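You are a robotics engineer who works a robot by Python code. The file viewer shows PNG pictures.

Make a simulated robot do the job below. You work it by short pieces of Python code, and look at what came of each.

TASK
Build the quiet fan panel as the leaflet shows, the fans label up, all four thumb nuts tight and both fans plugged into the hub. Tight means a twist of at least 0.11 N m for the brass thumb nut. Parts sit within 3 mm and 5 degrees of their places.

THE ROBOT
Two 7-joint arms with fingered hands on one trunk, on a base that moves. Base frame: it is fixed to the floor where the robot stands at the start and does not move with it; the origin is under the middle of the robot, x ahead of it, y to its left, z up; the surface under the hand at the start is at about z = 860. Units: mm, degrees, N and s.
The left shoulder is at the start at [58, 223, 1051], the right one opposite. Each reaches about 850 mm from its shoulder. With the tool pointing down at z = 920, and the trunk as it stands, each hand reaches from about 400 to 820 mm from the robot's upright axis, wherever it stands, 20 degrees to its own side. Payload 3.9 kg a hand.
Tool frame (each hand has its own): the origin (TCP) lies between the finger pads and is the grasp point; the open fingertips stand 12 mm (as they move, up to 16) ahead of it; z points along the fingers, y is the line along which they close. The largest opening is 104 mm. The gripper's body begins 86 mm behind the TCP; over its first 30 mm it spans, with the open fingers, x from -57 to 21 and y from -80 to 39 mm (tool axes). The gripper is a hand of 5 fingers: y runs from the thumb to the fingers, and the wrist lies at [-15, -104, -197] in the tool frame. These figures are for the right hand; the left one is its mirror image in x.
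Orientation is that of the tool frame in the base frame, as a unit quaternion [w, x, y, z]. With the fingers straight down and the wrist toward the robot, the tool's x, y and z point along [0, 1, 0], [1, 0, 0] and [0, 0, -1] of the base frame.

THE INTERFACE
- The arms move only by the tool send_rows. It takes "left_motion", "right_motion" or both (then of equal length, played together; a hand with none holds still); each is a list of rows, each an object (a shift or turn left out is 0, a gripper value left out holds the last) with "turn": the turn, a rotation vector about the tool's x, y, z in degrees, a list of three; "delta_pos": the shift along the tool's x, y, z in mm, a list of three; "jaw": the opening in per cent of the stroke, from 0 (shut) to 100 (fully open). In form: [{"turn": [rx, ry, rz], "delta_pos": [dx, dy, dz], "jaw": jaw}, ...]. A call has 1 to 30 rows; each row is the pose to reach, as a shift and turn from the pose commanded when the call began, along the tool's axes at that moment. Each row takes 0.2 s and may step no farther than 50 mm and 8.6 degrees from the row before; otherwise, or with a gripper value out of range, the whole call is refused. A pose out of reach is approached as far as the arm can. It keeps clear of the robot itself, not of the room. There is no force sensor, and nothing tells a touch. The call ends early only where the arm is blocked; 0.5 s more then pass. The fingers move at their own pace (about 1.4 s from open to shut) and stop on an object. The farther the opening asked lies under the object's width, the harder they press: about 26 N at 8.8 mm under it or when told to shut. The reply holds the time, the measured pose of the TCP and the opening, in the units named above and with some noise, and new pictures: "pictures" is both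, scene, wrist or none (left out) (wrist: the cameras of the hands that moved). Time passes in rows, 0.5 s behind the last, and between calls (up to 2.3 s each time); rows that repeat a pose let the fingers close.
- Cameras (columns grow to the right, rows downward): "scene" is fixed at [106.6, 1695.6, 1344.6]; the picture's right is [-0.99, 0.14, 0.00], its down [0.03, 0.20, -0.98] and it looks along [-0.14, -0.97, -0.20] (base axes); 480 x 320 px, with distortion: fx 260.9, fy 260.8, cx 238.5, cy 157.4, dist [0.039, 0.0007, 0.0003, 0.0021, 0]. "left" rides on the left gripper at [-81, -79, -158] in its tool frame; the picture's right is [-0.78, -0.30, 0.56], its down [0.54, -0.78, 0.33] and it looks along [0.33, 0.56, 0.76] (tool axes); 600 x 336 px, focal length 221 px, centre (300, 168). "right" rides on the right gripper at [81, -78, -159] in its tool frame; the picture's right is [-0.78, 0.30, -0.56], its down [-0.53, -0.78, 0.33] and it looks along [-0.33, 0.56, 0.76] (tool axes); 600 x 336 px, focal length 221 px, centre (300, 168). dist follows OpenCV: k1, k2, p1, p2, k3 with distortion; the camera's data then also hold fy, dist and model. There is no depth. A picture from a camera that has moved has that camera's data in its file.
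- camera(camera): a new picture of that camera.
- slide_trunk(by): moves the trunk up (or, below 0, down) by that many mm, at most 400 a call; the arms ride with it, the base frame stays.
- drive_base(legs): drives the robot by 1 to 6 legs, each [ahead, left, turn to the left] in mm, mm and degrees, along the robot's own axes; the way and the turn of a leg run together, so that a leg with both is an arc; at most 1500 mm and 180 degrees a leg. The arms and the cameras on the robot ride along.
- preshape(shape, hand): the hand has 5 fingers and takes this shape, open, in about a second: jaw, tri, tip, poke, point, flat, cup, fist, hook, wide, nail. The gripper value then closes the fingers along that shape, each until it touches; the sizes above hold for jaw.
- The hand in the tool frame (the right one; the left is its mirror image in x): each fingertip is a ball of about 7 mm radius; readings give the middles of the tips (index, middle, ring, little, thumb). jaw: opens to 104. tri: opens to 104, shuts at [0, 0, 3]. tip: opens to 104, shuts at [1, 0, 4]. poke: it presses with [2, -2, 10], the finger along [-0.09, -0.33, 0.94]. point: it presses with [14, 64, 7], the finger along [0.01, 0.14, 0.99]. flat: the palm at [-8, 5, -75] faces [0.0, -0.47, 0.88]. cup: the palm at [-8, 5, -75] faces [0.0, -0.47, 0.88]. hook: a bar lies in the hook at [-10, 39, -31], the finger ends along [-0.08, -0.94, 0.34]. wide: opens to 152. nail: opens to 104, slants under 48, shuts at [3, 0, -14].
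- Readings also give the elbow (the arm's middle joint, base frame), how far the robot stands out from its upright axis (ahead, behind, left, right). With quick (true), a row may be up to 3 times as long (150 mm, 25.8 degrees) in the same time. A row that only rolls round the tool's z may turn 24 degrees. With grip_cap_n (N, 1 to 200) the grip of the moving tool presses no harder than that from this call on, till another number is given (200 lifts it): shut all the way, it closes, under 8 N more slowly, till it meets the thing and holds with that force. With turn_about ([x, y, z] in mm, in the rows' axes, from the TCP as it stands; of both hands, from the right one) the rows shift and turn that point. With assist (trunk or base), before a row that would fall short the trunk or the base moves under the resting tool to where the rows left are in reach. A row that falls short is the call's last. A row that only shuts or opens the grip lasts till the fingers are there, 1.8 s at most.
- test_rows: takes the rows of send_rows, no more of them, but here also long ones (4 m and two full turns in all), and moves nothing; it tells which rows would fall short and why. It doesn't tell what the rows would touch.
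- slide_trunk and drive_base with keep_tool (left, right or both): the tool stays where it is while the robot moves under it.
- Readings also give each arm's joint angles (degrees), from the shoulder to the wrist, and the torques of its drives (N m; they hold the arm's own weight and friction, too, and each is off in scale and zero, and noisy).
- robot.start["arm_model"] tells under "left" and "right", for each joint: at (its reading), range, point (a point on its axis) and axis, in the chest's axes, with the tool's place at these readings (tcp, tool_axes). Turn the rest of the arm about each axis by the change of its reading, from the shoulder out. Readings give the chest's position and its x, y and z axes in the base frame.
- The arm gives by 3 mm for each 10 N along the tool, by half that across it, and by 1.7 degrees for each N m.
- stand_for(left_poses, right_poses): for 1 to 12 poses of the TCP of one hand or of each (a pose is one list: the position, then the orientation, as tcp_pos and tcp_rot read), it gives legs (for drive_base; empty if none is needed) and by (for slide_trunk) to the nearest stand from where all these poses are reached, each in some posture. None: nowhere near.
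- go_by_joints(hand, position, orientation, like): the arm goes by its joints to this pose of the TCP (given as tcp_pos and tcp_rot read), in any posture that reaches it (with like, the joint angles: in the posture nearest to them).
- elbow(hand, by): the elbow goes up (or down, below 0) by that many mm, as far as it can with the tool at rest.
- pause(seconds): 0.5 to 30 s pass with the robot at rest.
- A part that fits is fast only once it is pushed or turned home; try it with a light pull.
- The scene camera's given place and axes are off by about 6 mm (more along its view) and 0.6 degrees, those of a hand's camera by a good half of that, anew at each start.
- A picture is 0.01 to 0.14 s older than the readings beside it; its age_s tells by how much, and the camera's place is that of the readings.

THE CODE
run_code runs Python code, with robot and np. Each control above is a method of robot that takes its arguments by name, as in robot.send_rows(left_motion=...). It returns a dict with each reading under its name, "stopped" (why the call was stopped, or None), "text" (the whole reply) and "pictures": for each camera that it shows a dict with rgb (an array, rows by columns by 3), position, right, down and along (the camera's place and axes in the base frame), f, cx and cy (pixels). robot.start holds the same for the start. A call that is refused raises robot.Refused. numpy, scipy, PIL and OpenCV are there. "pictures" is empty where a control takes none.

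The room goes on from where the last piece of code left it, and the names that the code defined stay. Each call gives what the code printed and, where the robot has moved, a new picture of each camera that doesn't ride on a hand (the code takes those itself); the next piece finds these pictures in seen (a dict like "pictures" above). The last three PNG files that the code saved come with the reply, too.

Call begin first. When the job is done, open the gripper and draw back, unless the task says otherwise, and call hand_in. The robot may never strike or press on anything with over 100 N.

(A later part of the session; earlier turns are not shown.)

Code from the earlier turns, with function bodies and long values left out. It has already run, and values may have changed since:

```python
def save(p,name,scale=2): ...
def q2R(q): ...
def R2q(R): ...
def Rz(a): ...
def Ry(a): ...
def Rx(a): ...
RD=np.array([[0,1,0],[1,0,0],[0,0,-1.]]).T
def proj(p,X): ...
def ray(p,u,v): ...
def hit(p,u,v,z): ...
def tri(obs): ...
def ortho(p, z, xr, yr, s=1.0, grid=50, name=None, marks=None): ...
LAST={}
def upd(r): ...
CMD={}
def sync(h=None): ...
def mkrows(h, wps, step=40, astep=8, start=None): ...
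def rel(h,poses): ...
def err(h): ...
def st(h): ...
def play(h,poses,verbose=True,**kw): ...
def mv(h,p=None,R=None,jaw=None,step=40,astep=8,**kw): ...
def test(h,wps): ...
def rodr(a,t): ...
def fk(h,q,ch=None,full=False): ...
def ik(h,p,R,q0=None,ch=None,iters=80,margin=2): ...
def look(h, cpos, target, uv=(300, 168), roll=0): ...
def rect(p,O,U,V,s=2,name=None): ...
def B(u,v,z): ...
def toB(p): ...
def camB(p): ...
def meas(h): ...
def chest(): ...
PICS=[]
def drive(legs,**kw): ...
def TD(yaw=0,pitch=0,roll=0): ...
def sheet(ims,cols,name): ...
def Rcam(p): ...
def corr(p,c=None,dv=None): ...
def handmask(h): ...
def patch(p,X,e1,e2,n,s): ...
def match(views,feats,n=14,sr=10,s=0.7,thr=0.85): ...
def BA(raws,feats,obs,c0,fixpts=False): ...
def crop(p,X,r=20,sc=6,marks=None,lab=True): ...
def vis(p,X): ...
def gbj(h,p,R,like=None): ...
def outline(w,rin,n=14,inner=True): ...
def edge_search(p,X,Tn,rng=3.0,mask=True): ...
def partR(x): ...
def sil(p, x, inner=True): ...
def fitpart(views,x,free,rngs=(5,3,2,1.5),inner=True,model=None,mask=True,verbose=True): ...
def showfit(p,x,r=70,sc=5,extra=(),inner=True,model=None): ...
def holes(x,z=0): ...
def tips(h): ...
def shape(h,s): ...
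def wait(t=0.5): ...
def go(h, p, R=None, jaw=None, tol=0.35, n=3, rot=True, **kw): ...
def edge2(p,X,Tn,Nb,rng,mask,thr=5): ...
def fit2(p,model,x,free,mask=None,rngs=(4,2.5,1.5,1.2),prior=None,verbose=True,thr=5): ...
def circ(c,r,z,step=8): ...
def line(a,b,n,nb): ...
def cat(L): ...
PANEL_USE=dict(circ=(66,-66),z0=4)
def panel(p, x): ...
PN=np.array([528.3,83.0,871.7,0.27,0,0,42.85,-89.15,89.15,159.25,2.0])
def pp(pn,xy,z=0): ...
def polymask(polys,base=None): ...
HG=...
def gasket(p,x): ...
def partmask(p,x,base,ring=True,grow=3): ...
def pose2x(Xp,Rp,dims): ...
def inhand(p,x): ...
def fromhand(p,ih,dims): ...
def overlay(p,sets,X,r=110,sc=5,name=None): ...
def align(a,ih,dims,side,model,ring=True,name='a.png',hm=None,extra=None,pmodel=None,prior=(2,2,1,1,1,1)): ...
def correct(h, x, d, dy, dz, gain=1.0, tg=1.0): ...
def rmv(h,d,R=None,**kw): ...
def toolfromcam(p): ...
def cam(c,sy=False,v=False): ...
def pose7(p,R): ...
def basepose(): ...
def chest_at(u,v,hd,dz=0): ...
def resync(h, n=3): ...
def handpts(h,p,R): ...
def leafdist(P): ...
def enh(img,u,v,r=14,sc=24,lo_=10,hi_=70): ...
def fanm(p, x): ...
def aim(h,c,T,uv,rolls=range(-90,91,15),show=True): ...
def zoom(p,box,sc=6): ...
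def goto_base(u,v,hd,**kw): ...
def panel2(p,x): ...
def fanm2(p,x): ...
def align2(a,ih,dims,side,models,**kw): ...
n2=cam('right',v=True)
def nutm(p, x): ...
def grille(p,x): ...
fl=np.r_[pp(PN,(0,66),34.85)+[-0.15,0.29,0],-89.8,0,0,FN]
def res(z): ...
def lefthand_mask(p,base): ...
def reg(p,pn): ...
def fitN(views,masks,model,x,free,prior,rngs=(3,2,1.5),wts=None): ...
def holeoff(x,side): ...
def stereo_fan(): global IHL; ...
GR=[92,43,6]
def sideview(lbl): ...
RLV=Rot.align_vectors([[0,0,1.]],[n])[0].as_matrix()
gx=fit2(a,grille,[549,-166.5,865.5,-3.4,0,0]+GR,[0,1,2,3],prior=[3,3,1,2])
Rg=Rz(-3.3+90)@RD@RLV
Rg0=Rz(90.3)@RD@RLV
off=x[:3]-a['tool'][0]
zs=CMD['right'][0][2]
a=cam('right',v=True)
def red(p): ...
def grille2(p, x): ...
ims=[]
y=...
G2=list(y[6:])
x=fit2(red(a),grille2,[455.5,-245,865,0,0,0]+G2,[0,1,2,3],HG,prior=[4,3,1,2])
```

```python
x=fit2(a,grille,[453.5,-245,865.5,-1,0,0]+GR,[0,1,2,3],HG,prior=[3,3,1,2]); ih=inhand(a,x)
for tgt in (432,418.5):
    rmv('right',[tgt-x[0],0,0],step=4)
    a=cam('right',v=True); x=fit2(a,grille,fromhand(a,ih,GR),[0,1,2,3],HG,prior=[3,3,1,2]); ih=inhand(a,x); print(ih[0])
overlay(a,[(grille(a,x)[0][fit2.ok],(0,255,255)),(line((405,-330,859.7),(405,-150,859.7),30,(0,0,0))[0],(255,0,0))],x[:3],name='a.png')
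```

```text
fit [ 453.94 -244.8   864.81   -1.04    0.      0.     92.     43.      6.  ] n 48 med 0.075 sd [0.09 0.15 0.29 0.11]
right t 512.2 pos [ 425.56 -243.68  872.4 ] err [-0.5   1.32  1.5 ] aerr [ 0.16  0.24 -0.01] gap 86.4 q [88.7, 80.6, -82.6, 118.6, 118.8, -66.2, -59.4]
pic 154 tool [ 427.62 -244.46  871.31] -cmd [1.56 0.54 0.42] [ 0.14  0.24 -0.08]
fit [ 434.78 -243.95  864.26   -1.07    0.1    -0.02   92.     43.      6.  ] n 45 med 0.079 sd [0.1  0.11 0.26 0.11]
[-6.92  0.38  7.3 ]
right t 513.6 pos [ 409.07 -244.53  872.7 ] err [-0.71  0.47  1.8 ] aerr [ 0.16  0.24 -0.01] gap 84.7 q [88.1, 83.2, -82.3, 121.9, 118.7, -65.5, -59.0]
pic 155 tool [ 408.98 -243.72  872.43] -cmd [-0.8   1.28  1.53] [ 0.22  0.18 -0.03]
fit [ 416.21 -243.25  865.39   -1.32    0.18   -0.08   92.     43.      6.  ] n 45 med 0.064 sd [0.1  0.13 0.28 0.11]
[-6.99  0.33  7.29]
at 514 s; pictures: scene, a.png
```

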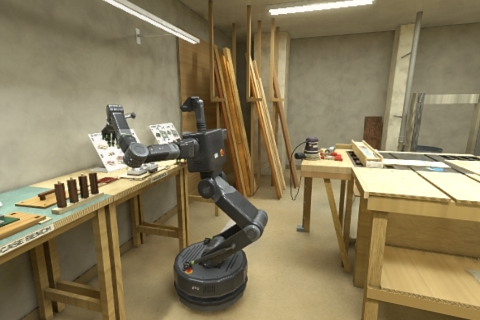

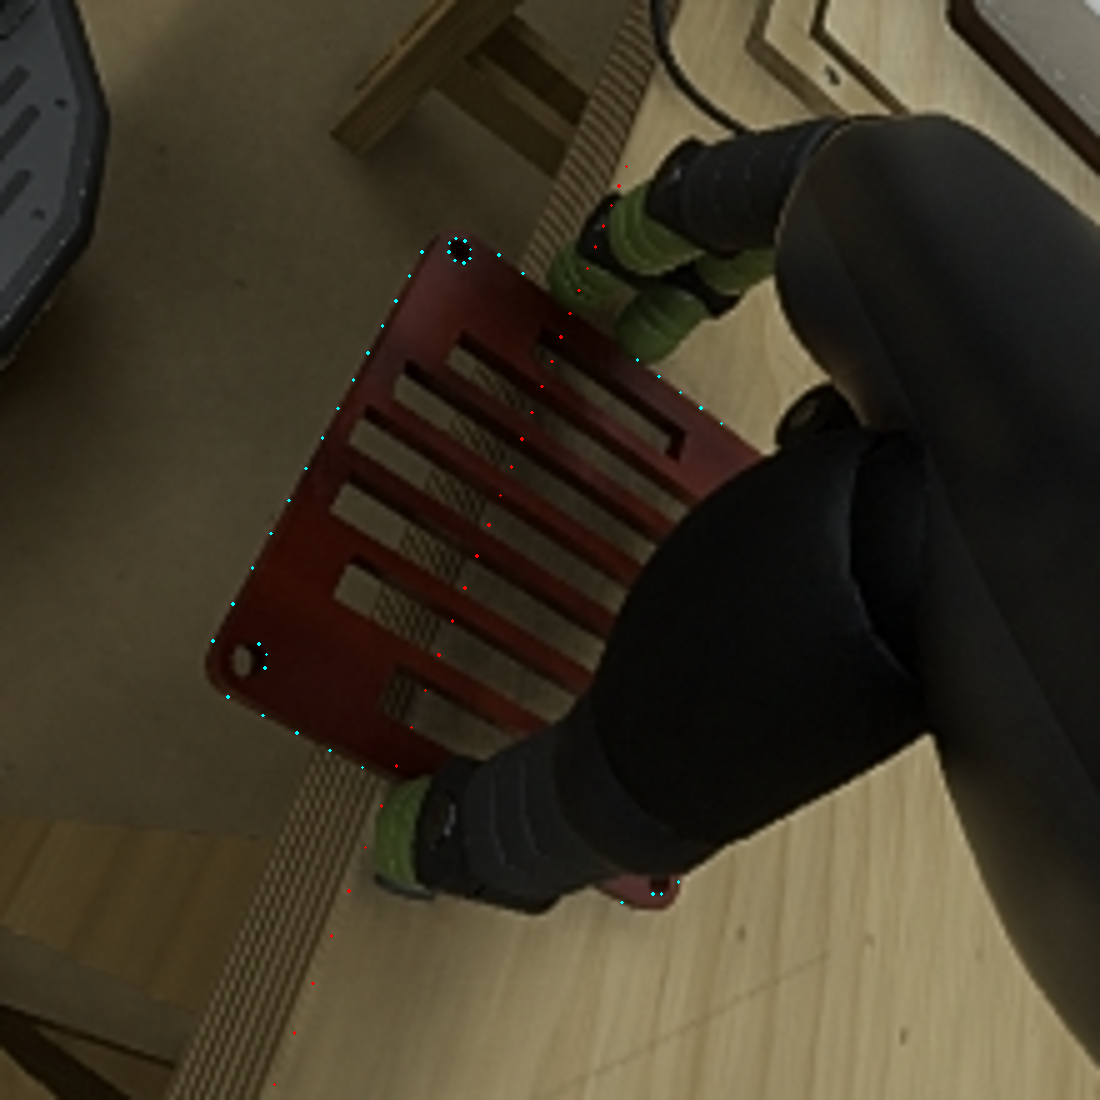

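```python
mv('right',jaw=100); wait(1); print(LAST['right_finger_gap'])
Rq=TD(90+x[3])
mv('right',CMD['right'][0]+[-24.5,0.5,3],Rq,step=6)
a=cam('right',v=True); x=fit2(a,grille,np.r_[x[:4],0,0,GR],[0,1,2,3],prior=[3,3,1,2]); off=x[:3]-a['tool'][0]; print(off,LAST['right_finger_gap'],tips('right'))
overlay(a,[(grille(a,x)[0][fit2.ok],(0,255,255)),(line((403,-330,859.7),(403,-150,859.7),30,(0,0,0))[0],(255,0,0))],x[:3],name='a.png')
```

```text
right t 515.0 pos [ 409.14 -245.38  870.3 ] err [-0.65 -0.38 -0.6 ] aerr [ 0.16  0.24 -0.01] gap 96.2 q [88.1, 83.1, -82.4, 121.8, 118.7, -65.5, -59.0]
95.9
right t 518.3 pos [ 383.98 -244.2   875.  ] err [-1.3  0.3  1.1] aerr [ 0.14 -0.09 -0.03] gap 95.9 q [87.9, 86.4, -81.7, 126.2, 118.5, -65.9, -55.3]
pic 156 tool [ 384.66 -244.09  875.3 ] -cmd [-0.63  0.41  1.4 ] [ 0.05 -0.07  0.09]
fit [ 416.55 -243.96  865.99   -1.29    0.      0.     92.     43.      6.  ] n 47 med 0.113 sd [0.17 0.16 0.37 0.15]
[31.9   0.12 -9.31] 95.9 [[ 376.38 -184.8   872.33]
 [ 394.57 -185.63  871.25]
 [ 408.13 -251.61  930.12]
 [ 420.9  -252.62  937.14]
 [ 382.69 -303.39  873.66]]
at 519 s; pictures: scene, a.png
```

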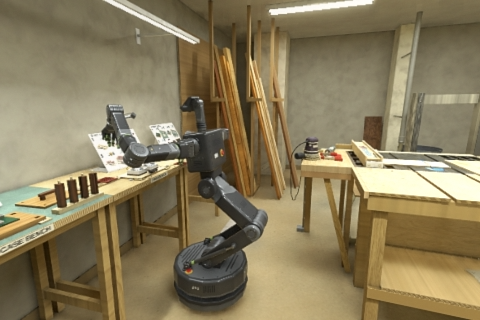

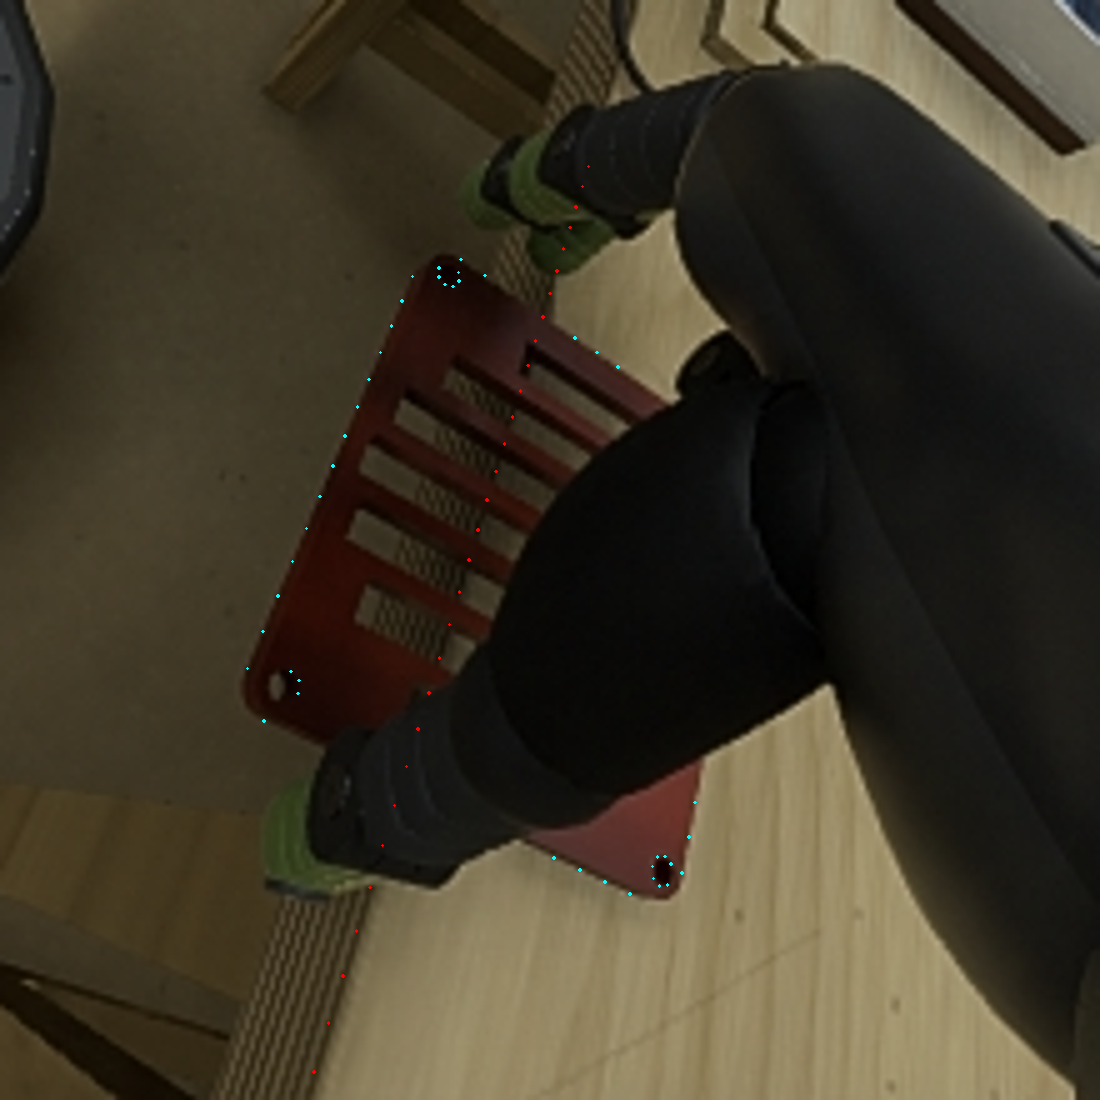

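```python
rmv('right',[0,0,-10.5],step=2.5)
a=cam('right',v=True); x=fit2(a,grille,x,[0,1,2,3],prior=[3,3,3,2]); print(x[:3]-a['tool'][0],np.array(LAST['right_fingertips'])[[0,1,4]].ravel())
mv('right',jaw=81); wait(1); print(LAST['right_finger_gap'],np.array(LAST['right_fingertips'])[[0,1,4]].ravel())
a=cam('right',v=True); x=fit2(a,grille,x,[0,1,2,3,4,5],HG,prior=[3,3,2,2,2,2]); IH=inhand(a,x); print(IH[0])
ims=[overlay(a,[],x[:3],r=85,sc=4)]
rmv('right',[0,0,5],step=1.25)
a=cam('right',v=True); x=fit2(a,grille,fromhand(a,IH,GR),[0,1,2,3,4,5],HG,prior=[3,3,2,2,2,2]); print(inhand(a,x)[0],np.array(LAST['right_fingertips'])[[0,1,4]].ravel())
ims.append(overlay(a,[(grille(a,x)[0][fit2.ok],(0,255,255))],x[:3],r=85,sc=4)); sheet(ims,2,'a.png')
```

```text
right t 522.6 pos [ 386.61 -244.41  864.  ] err [1.33 0.09 0.6 ] aerr [ 0.14 -0.09  0.09] gap 95.9 q [86.6, 86.2, -82.6, 126.1, 117.5, -64.4, -56.2]
pic 157 tool [ 385.26 -244.93  864.28] -cmd [-0.02 -0.43  0.88] [0.13 0.02 0.08]
fit [ 417.27 -245.11  865.98   -1.38    0.      0.     92.     43.      6.  ] n 41 med 0.078 sd [0.17 0.13 0.35 0.12]
[32.01 -0.18  1.7 ] [  9.   59.2   2.8  -9.2  58.8   3.9  -0.1 -59.2   1.2]
right t 524.7 pos [ 386.34 -244.54  864.  ] err [ 1.06 -0.04  0.6 ] aerr [0.11 0.02 0.09] gap 88.6 q [86.6, 86.2, -82.6, 126.1, 117.5, -64.5, -56.2]
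84.8 [  8.4  51.2   2.9  -8.9  51.2   3.3  -1.2 -50.7   2.8]
pic 158 tool [ 385.25 -244.95  864.27] -cmd [-0.03 -0.45  0.87] [0.12 0.02 0.08]
fit [ 417.88 -244.33  865.75   -0.94    0.37    0.11   92.     43.      6.  ] n 41 med 0.04 sd [0.23 0.13 0.37 0.13 0.26 0.32]
[-32.61   1.32  -1.49]
right t 527.0 pos [ 384.07 -244.38  869.  ] err [-1.22  0.12  0.6 ] aerr [0.11 0.02 0.09] gap 85.5 q [87.0, 86.2, -82.0, 126.1, 118.0, -65.2, -55.7]
pic 159 tool [ 385.05 -244.23  869.15] -cmd [-0.24  0.27  0.76] [ 0.11 -0.05  0.16]
fit [ 417.72 -243.65  869.45   -0.89    0.53    1.58   92.     43.      6.  ] n 41 med 0.04 sd [0.24 0.14 0.38 0.14 0.26 0.31]
[-32.66   1.25  -0.26] [  8.5  52.2   3.9  -9.4  52.8   4.3   0.7 -52.1   3.1]
at 527 s; pictures: scene, a.png
```

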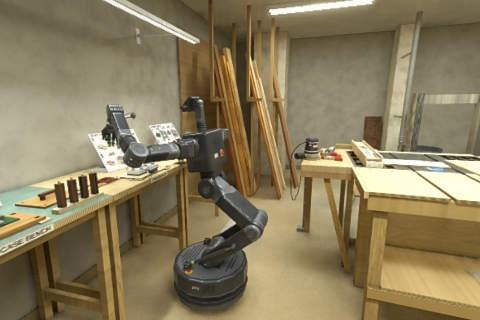

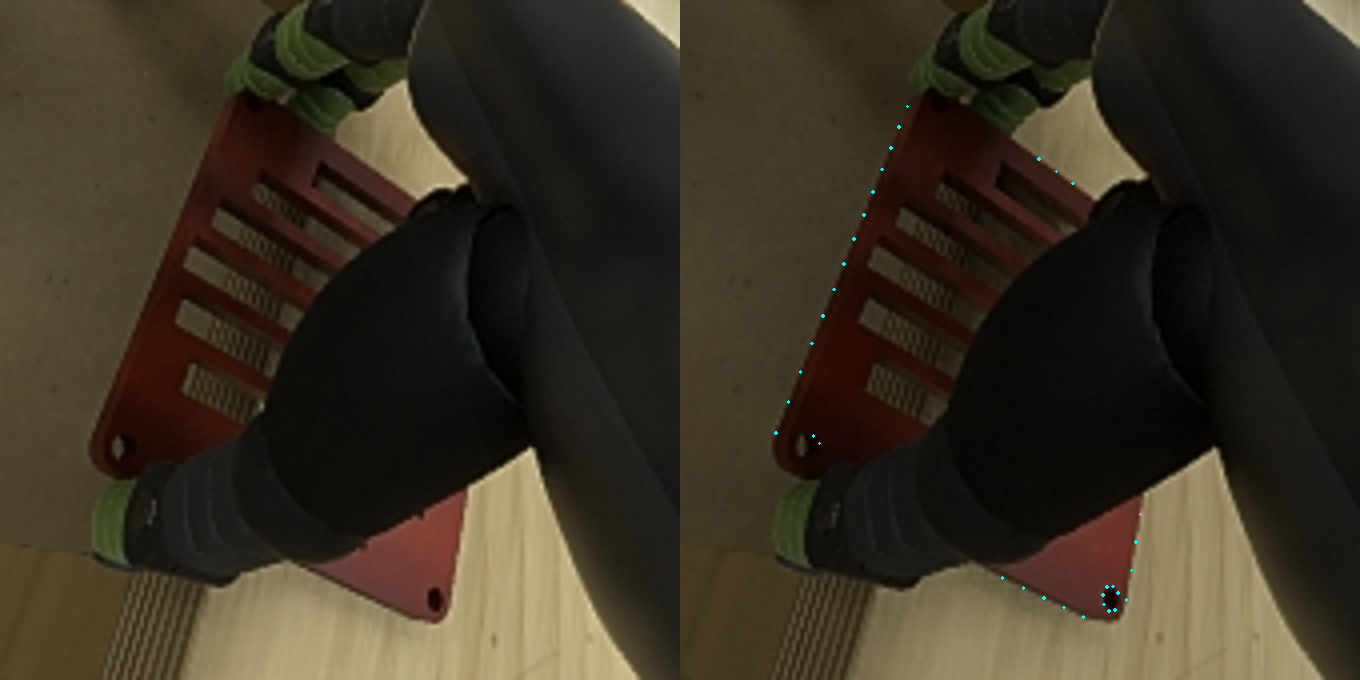

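```python
mv('right',jaw=76); wait(0.8); print(LAST['right_finger_gap'],np.array(LAST['right_fingertips'])[[0,1,4]].ravel())
rmv('right',[0,0,9],step=2); rmv('right',[70,0,4],step=7)
a=cam('right',v=True); x=fit2(a,grille,fromhand(a,IH,GR),[0,1,2,3,4,5],HG,prior=[3,3,2,2,2,2]); IH=inhand(a,x); print(IH[0],np.array(LAST['right_fingertips'])[[0,1,4]].ravel())
overlay(a,[(grille(a,x)[0][fit2.ok],(0,255,255))],x[:3],name='a.png')
```

```text
right t 528.0 pos [ 384.07 -244.38  868.9 ] err [-1.22  0.12  0.5 ] aerr [0.11 0.02 0.09] gap 87.0 q [87.0, 86.2, -82.0, 126.1, 117.9, -65.2, -55.7]
86.9 [  9.6  51.1   4.6  -9.3  50.1   4.4  -0.1 -50.1   3.1]
right t 530.3 pos [ 384.57 -243.82  878.1 ] err [-0.71  0.68  0.7 ] aerr [0.11 0.02 0.09] gap 87.0 q [87.8, 86.2, -80.9, 126.2, 118.7, -66.4, -54.9]
right t 533.1 pos [ 454.77 -245.51  881.3 ] err [-0.52 -1.01 -0.1 ] aerr [0.11 0.02 0.09] gap 87.0 q [90.3, 75.2, -82.0, 111.9, 119.2, -69.6, -57.1]
pic 160 tool [ 456.32 -244.42  882.89] -cmd [1.04 0.08 1.49] [ 0.15 -0.04  0.17]
fit [ 489.04 -243.08  883.13   -0.99    0.57    0.12   92.     43.      6.  ] n 41 med 0.038 sd [0.24 0.16 0.4  0.2  0.37 0.35]
[-32.69   2.    -0.21] [  9.6  51.1   4.6  -9.3  50.1   4.4  -0.1 -50.1   3.1]
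at 533 s; pictures: scene, a.png
```

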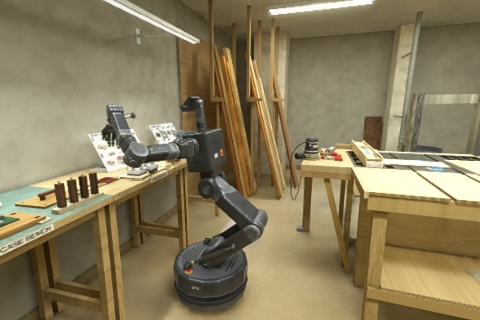

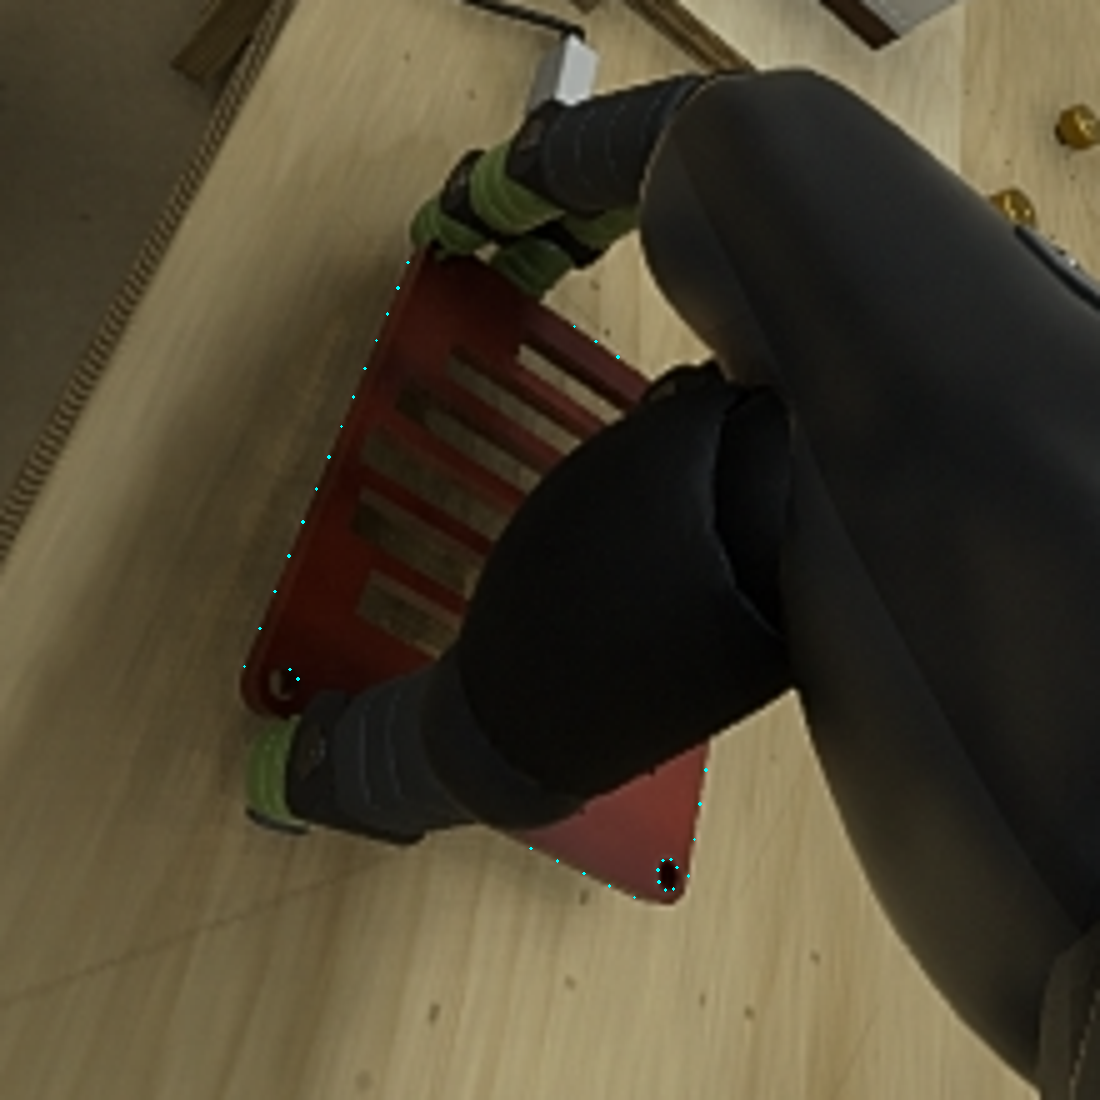

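```python
def tool_for(ih,X,yaw):
    Rp=Rz(yaw); Rt=Rp@ih[1].T; return np.array(X,float)-Rt@ih[0],Rt
p,R=tool_for(IH,pp(PN,(0,-66),50.6+6+12),-90+0.27); print(p,R)
print(test('right',[([470,-200,960],TD(60),None),([500,-50,970],TD(20),None),(p+[0,0,20],R,None),(p+[0,0,-28],R,None)]))
mv('right',[460,-230,965],step=12); mv('right',[500,-60,970],TD(20),step=12,astep=4); mv('right',p+[0,0,20],R,step=12,astep=4); mv('right',p,step=6)
PANEL_USE['z0']=36
a=cam('right',v=True); save(a,'b.png')
GA=dict(ring=False,pmodel=panel2,prior=(1,1,1,.7,1,1))
x,pn,d,dy=align(a,IH,GR,-1,grille,**GA); print(inhand(a,x)[0])
y=fit2(a,fanm2,fl,[0,1,2,3],prior=[3,3,1,1]); print(y[:3]-fl[:3],pn[:3]-PN[:3])
```

```text
[526.56  49.69 940.01] [[-0.    1.   -0.01]
 [ 1.    0.   -0.  ]
 [-0.   -0.01 -1.  ]]
every row is in reach
right fingertips at the last pose, as now bent (base frame): [[548.0, -191.0, 908.0], [540.0, -207.0, 908.0], [484.0, -198.0, 977.0], [478.0, -208.0, 982.0], [453.0, -156.0, 910.0]]
right t 535.2 pos [ 459.86 -229.23  965.8 ] err [-0.14  0.77  0.8 ] aerr [0.11 0.02 0.09] gap 86.9 q [97.8, 71.3, -75.2, 110.2, 123.1, -79.1, -48.1]
right t 539.4 pos [500.43 -59.26 969.3 ] err [ 0.43  0.74 -0.7 ] aerr [-0.15 -0.06  0.06] gap 87.0 q [112.4, 42.2, -87.8, 126.1, 72.0, -77.9, 67.4]
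right t 542.6 pos [526.23  49.87 960.8 ] err [-0.33  0.18  0.79] aerr [-0.18  0.33 -0.01] gap 87.0 q [112.5, 15.3, -90.5, 108.6, 68.5, -91.1, 93.3]
right t 543.9 pos [526.21  50.63 941.3 ] err [-0.35  0.94  1.29] aerr [-0.24  0.23 -0.01] gap 87.3 q [110.7, 15.3, -92.4, 109.5, 66.2, -89.9, 94.7]
pic 161 tool [526.14  50.33 939.64] -cmd [-0.41  0.64 -0.37] [-0.23  0.28  0.05]
fit [528.67  17.45 940.03 -88.74  -0.53  -0.38  92.    43.     6.  ] n 32 med 0.062 sd [0.13 0.25 0.41 0.13 0.26 0.32]
fit [528.78  83.   870.42   0.35   0.     0.    42.85 -89.15  89.15 159.25   2.  ] n 137 med 0.073 sd [0.04 0.05 0.09 0.02]
hole-stud [-1.21 -0.25 13.12] [ 0.07  1.07 12.9 ] mean [-0.57  0.41 13.01] dyaw 0.91 tilt [-0.53 -0.38]
[-32.89   2.44  -0.2 ]
fit [528.34 149.3  905.69 -89.73   0.     0.    92.1   43.25  25.    17.3 ] n 226 med 0.068 sd [0.03 0.03 0.08 0.05]
[ 0.5   0.01 -0.86] [ 0.48  0.   -1.28]
at 544 s; pictures: scene, b.png, a.png
```

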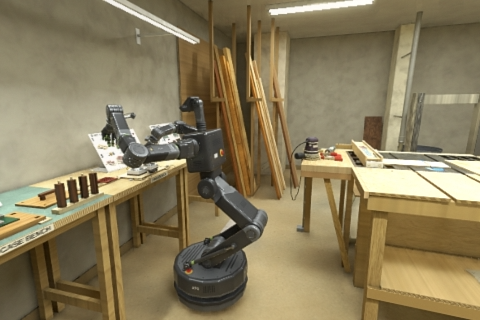

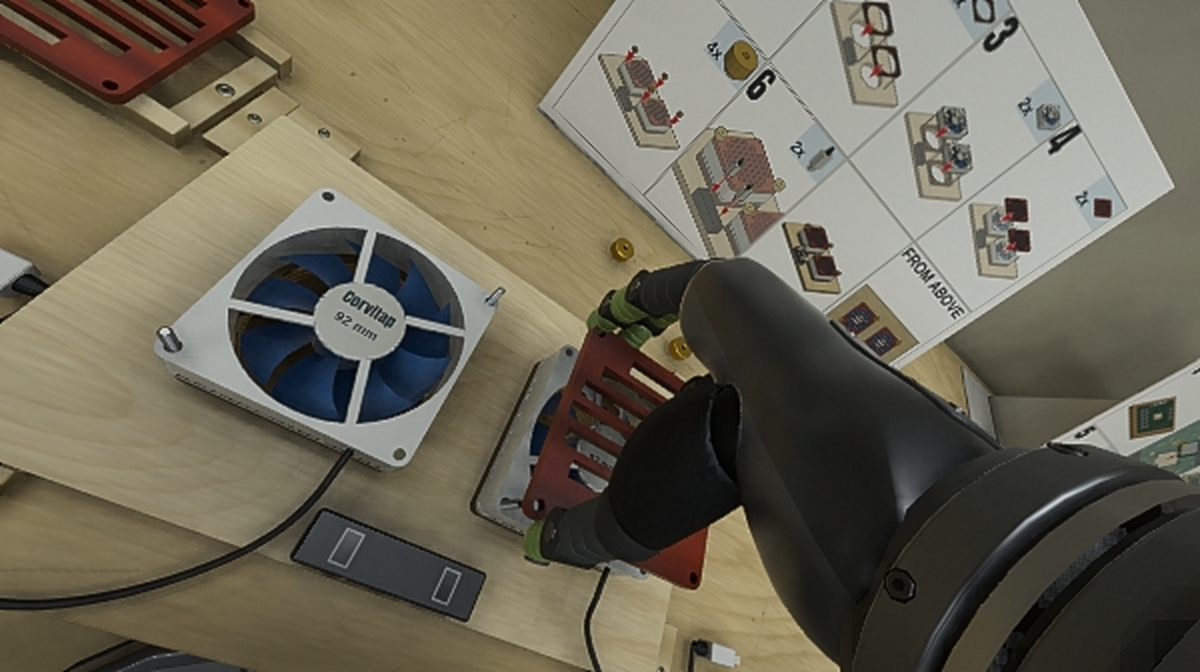

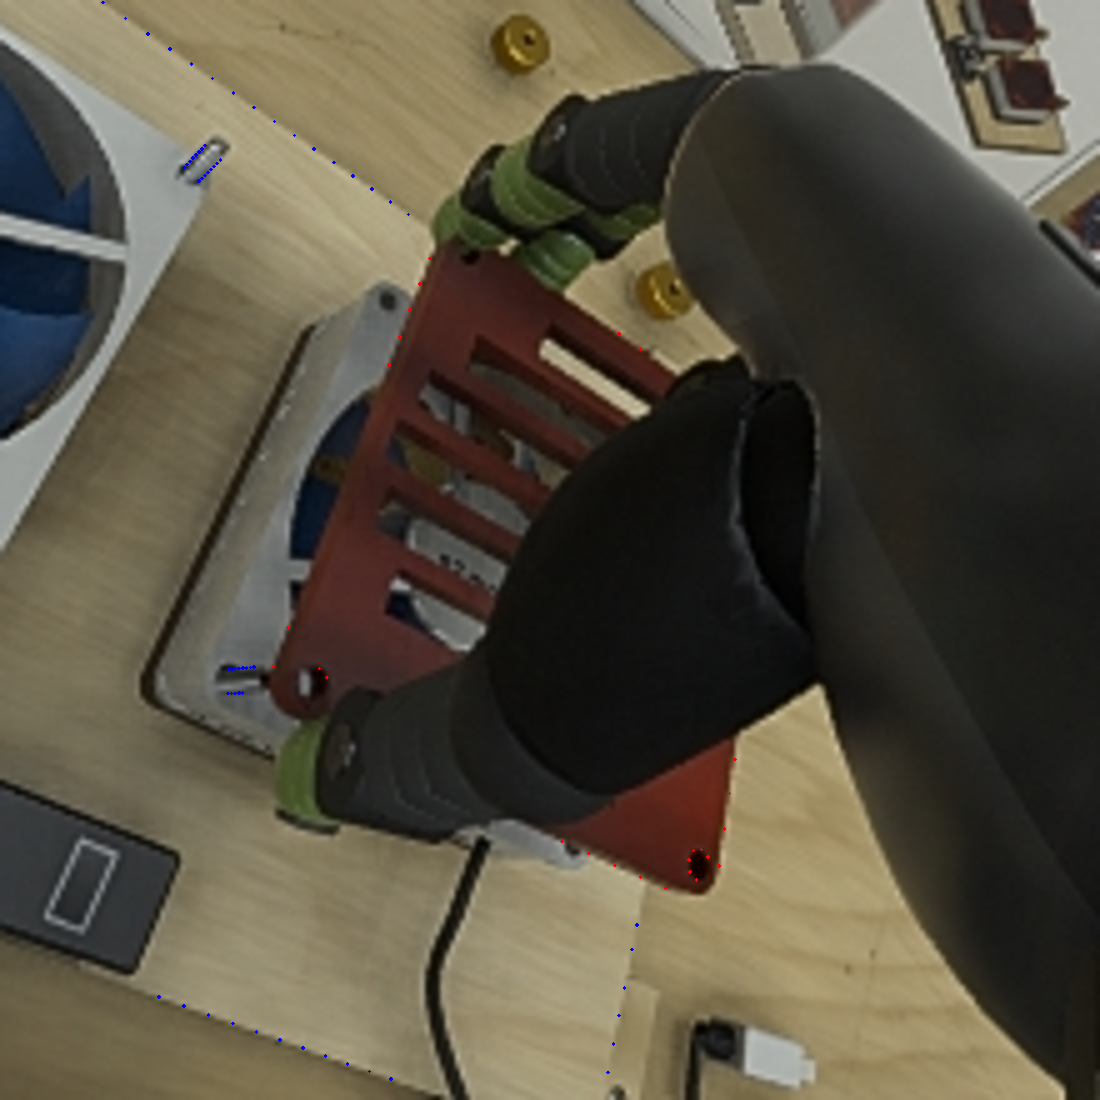

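```python
def grille3(p,x):
    P,N=outline(x[6],0,n=28,inner=False); R=partR(x); c=R.T@(p['position']-x[:3]); v=((c[:2]-P)*N).sum(1)>0
    L=[(np.c_[P,np.where(v,-x[8],0)],np.c_[-N[:,1],N[:,0],0*N[:,0]],np.zeros((len(P),3)))]
    for s in((-1,1),(1,-1),(1,1),(-1,-1)): L.append(circ(np.array(s)*41.25,2.5,0,45))
    X,T,N=cat(L); return X@R.T+x[:3],T@R.T,N@R.T
IH=inhand(a,x)
for i in range(4):
    correct('right',x,d,dy,2.5,0.9,0.4)
    a=cam('right'); x,pn,d,dy=align2(a,IH,GR,-1,[grille,grille3],**GA); IH=inhand(a,x)
    if np.linalg.norm(d[:2])<0.45 and abs(dy)<0.3: break
if np.linalg.norm(d[:2])<0.6 and abs(dy)<0.4:
    rmv('right',[-d[0],-d[1],-d[2]-4.5],step=1.2)
    a=cam('right',v=True); x,pn,d,dy=align2(a,IH,GR,-1,[grille,grille3],**GA)
```

```text
right t 545.1 pos [526.62  49.5  931.1 ] err [-0.89  0.17  1.51] aerr [-0.29 -0.03 -0.02] gap 86.4 q [109.7, 15.1, -93.3, 109.7, 64.5, -89.8, 96.2]
d [array([-0.14,  0.72,  1.66]), array([-0.15,  0.77,  1.68])] dy [np.float64(-1.51), np.float64(-1.51)] tilt [array([-0.07,  0.74]), array([-0.17,  0.73])] ih [-32.39   1.73   0.53]
right t 545.7 pos [527.29  47.82 931.2 ] err [ 0.43 -0.81  0.96] aerr [-0.13  0.23 -0.14] gap 86.1 q [109.7, 15.5, -93.1, 110.1, 64.6, -89.2, 95.0]
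d [array([-0.23, -0.37,  2.45]), array([-0.26, -0.25,  2.51])] dy [np.float64(0.21), np.float64(0.21)] tilt [array([-0.12,  0.94]), array([-0.21,  1.  ])] ih [-32.66   1.79   0.65]
right t 547.3 pos [526.63  48.07 924.2 ] err [-0.48 -0.88  0.94] aerr [-0.13  0.23 -0.14] gap 86.8 q [109.3, 15.4, -94.4, 110.1, 63.8, -88.3, 95.7]
pic 164 tool [527.42  48.37 923.36] -cmd [ 0.31 -0.58  0.1 ] [-0.15  0.2  -0.16]
d [array([ 0.1 , -0.54, -3.65]), array([ 0.1 , -0.53, -3.68])] dy [np.float64(0.27), np.float64(0.27)] tilt [array([-0.2 , -0.52]), array([-0.26, -0.46])] ih [-32.91   1.96   0.17]
at 547 s; pictures: scene, a.png
```

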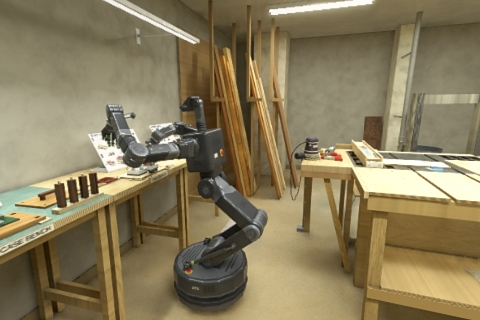

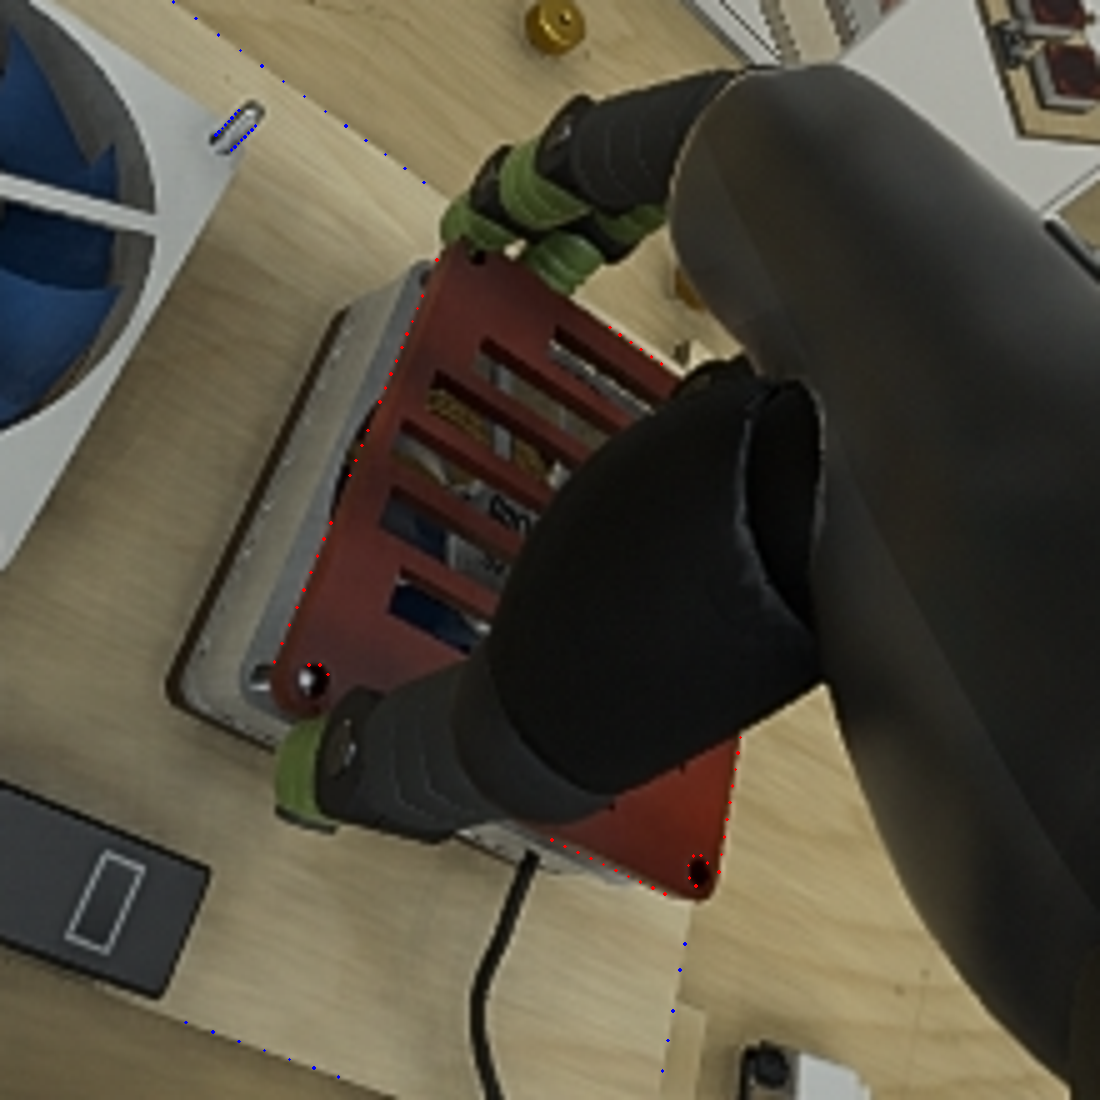

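```python
rmv('right',[0,0.3,-3],step=1)
a=cam('right',v=True); x,pn,d,dy=align2(a,IH,GR,-1,[grille,grille3],**GA)
```

```text
right t 548.7 pos [527.01  49.13 921.7 ] err [-0.1  -0.12  1.44] aerr [-0.03  0.17  0.02] gap 86.8 q [108.9, 15.4, -94.6, 110.2, 63.4, -88.2, 95.9]
pic 165 tool [526.71  48.09 920.9 ] -cmd [-0.4  -1.15  0.64] [-0.09  0.25 -0.09]
d [array([-1.84,  1.65, -5.2 ]), array([-1.82,  1.57, -5.16])] dy [np.float64(2.62), np.float64(2.58)] tilt [array([0.34, 0.87]), array([0.61, 0.72])] ih [-31.27   0.02  -1.74]
at 549 s; pictures: scene, a.png
```

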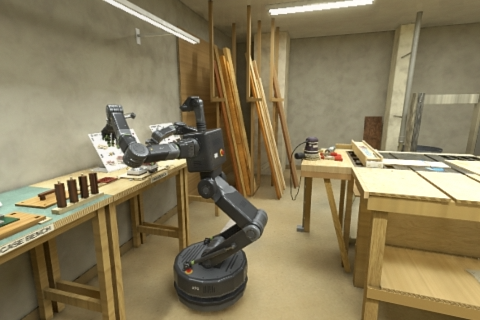

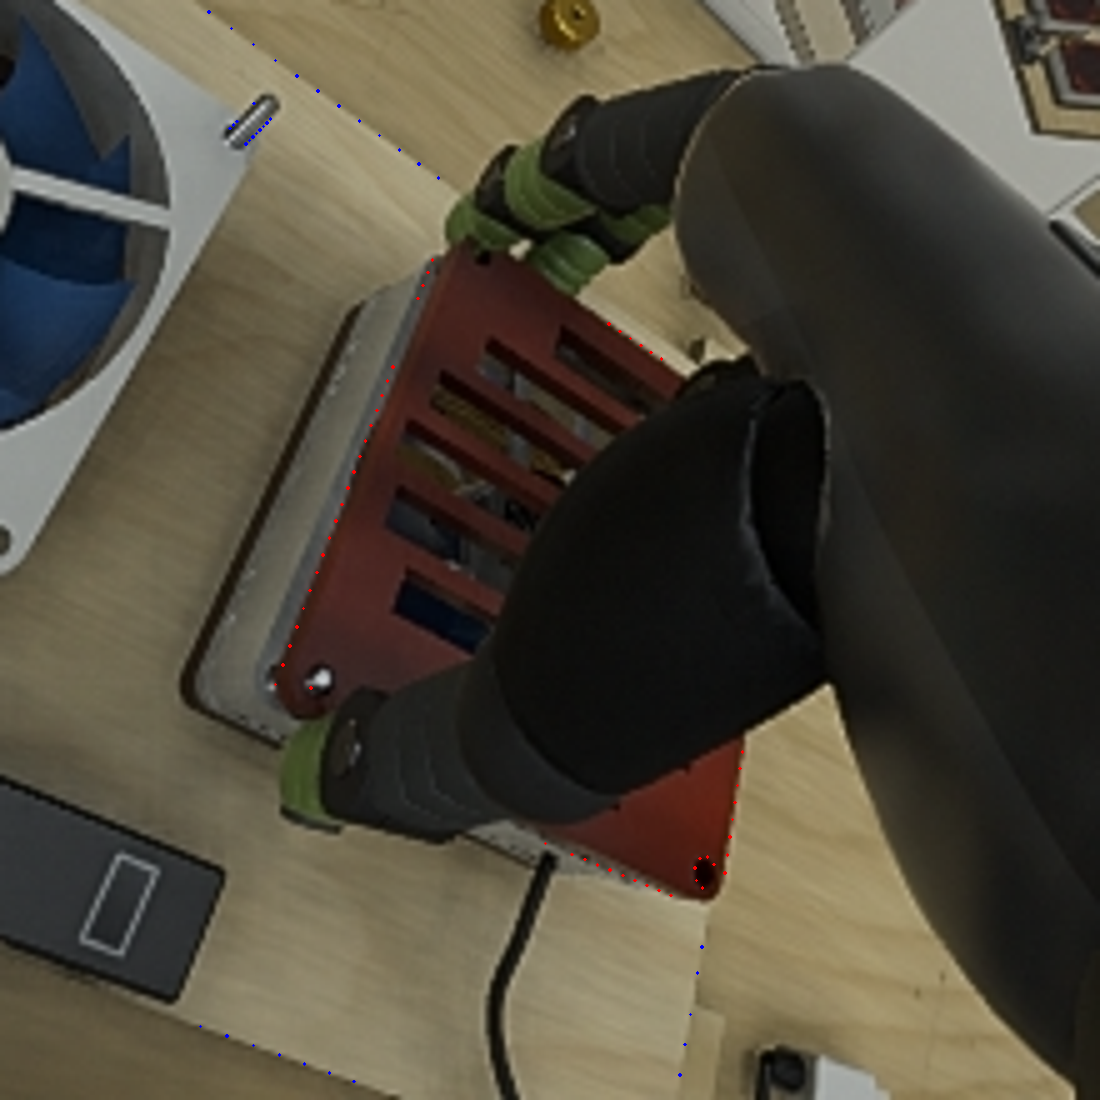

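```python
ims=[zoom(a,(240,150,380,310),4)]
for dz in (-4.5,-4.5):
    rmv('right',[0,0,dz],step=1.5); a=cam('right',v=True); ims.append(zoom(a,(240,150,380,310),4))
sheet(ims,3,'a.png')
```

```text
right t 549.5 pos [528.24  49.81 917.  ] err [1.13 0.56 1.24] aerr [-0.13  0.23 -0.14] gap 86.8 q [108.5, 15.3, -94.9, 110.1, 62.9, -88.0, 96.1]
pic 166 tool [526.07  49.38 916.91] -cmd [-1.04  0.13  1.14] [-0.02  0.11 -0.19]
right t 550.5 pos [527.33  49.17 912.5 ] err [ 0.22 -0.08  1.24] aerr [-0.09  0.07 -0.3 ] gap 86.1 q [108.1, 15.1, -95.3, 110.2, 62.2, -88.0, 96.6]
pic 167 tool [527.44  49.01 912.61] -cmd [ 0.33 -0.24  1.35] [-0.04  0.13 -0.31]
at 551 s; pictures: scene, a.png
```

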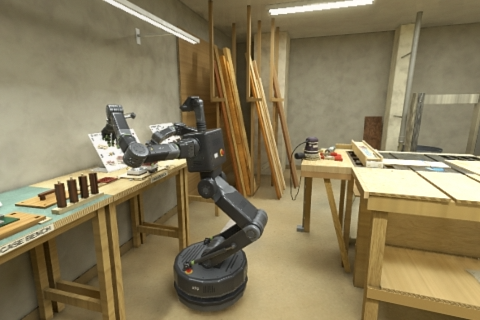

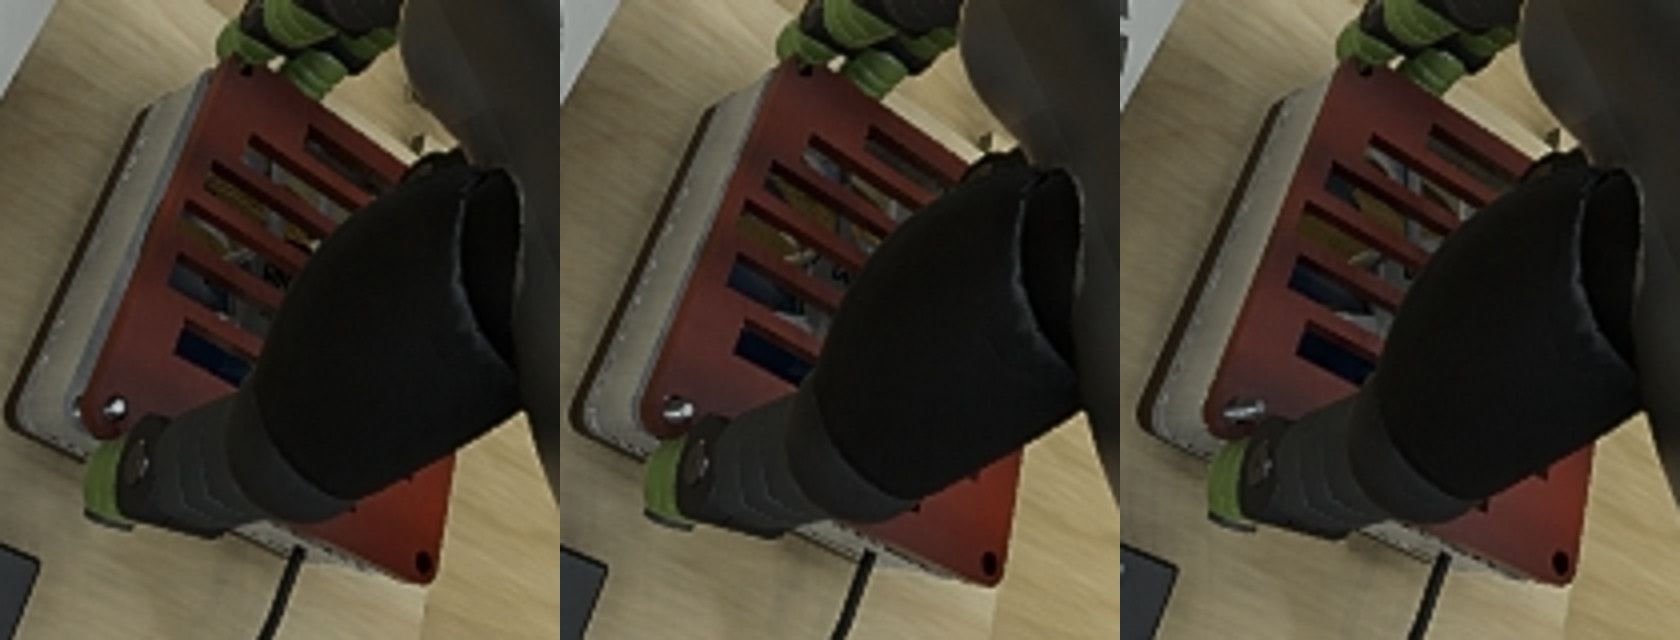

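```python
mv('right',jaw=98); wait(0.5); rmv('right',[0,0,50],step=8); mv('right',[560,10,985],TD(30))
a=cam('right'); save(a,'b.png')
mv('left',[420,560,1130],TD(10))
mv('right',[560,50,1020],TD(0))
print('left after drive',meas('left')[0]+[40,230,0])
goto_base(90,260,0)
mv('right',[613,325,950],TD(2)); resync('right',2)
a=cam('right',v=True); x=fit2(a,grille,[611,325,880,2,0,0]+GR,[0,1,2,3],rngs=(8,5,3,2,1.5),prior=[5,5,5,3]); 
overlay(a,[(grille(a,x)[0],(0,255,255))],x[:3],name='a.png')
```

```text
right t 555.7 pos [527.42  49.21 912.2 ] err [ 0.31 -0.04  0.94] aerr [-0.13  0.23 -0.14] gap 95.8 q [108.0, 15.2, -95.3, 110.2, 62.2, -87.8, 96.4]
right t 558.1 pos [527.14  50.51 962.  ] err [0.03 1.26 0.74] aerr [-0.13  0.23 -0.14] gap 95.8 q [113.1, 15.4, -91.2, 108.6, 68.6, -90.2, 93.1]
right t 559.5 pos [559.04   9.56 986.  ] err [-0.96 -0.44  1.  ] aerr [-0.03 -0.11  0.27] gap 95.8 q [110.3, 29.6, -86.8, 107.0, 75.1, -71.5, 51.7]
left t 561.0 pos [ 421.6   561.26 1127.8 ] err [ 1.6   1.26 -2.2 ] aerr [-0.26  0.    0.05] gap 103.0 q [101.5, 90.0, -44.3, 96.7, 85.6, -103.7, 13.3]
right t 562.2 pos [ 559.91   49.57 1020.  ] err [-0.09 -0.43  0.  ] aerr [-0.01  0.41 -0.  ] gap 95.8 q [116.8, 14.8, -87.4, 98.7, 73.3, -90.7, 83.8]
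left after drive [ 461.69  791.08 1127.5 ]
base None [193.2, 201.1, -24.9] [ 90.11 263.91   0.  ]
(np.float64(90.11013201942613), np.float64(263.90834414137345), 0.10000000000000142) elbows [ 150.17  809.95 1099.  ] [ 447.45  -23.5  1186.7 ]
right t 565.9 pos [613.81 324.4  949.9 ] err [ 0.81 -0.6  -0.1 ] aerr [-0.08  0.32  0.16] gap 95.8 q [109.3, 9.8, -91.9, 94.3, 65.2, -84.8, 84.3]
resync [-0.15 -0.15 -1.48] [0.07 0.31 0.14]
pic 169 tool [612.75 324.85 947.88] -cmd [-0.1  -0.01 -0.63] [-0.02 -0.04 -0.04]
fit [611.99 328.   876.59   3.24   0.     0.    92.    43.     6.  ] n 65 med 0.08 sd [0.1  0.08 0.28 0.09]
at 567 s; pictures: scene, b.png, a.png
```

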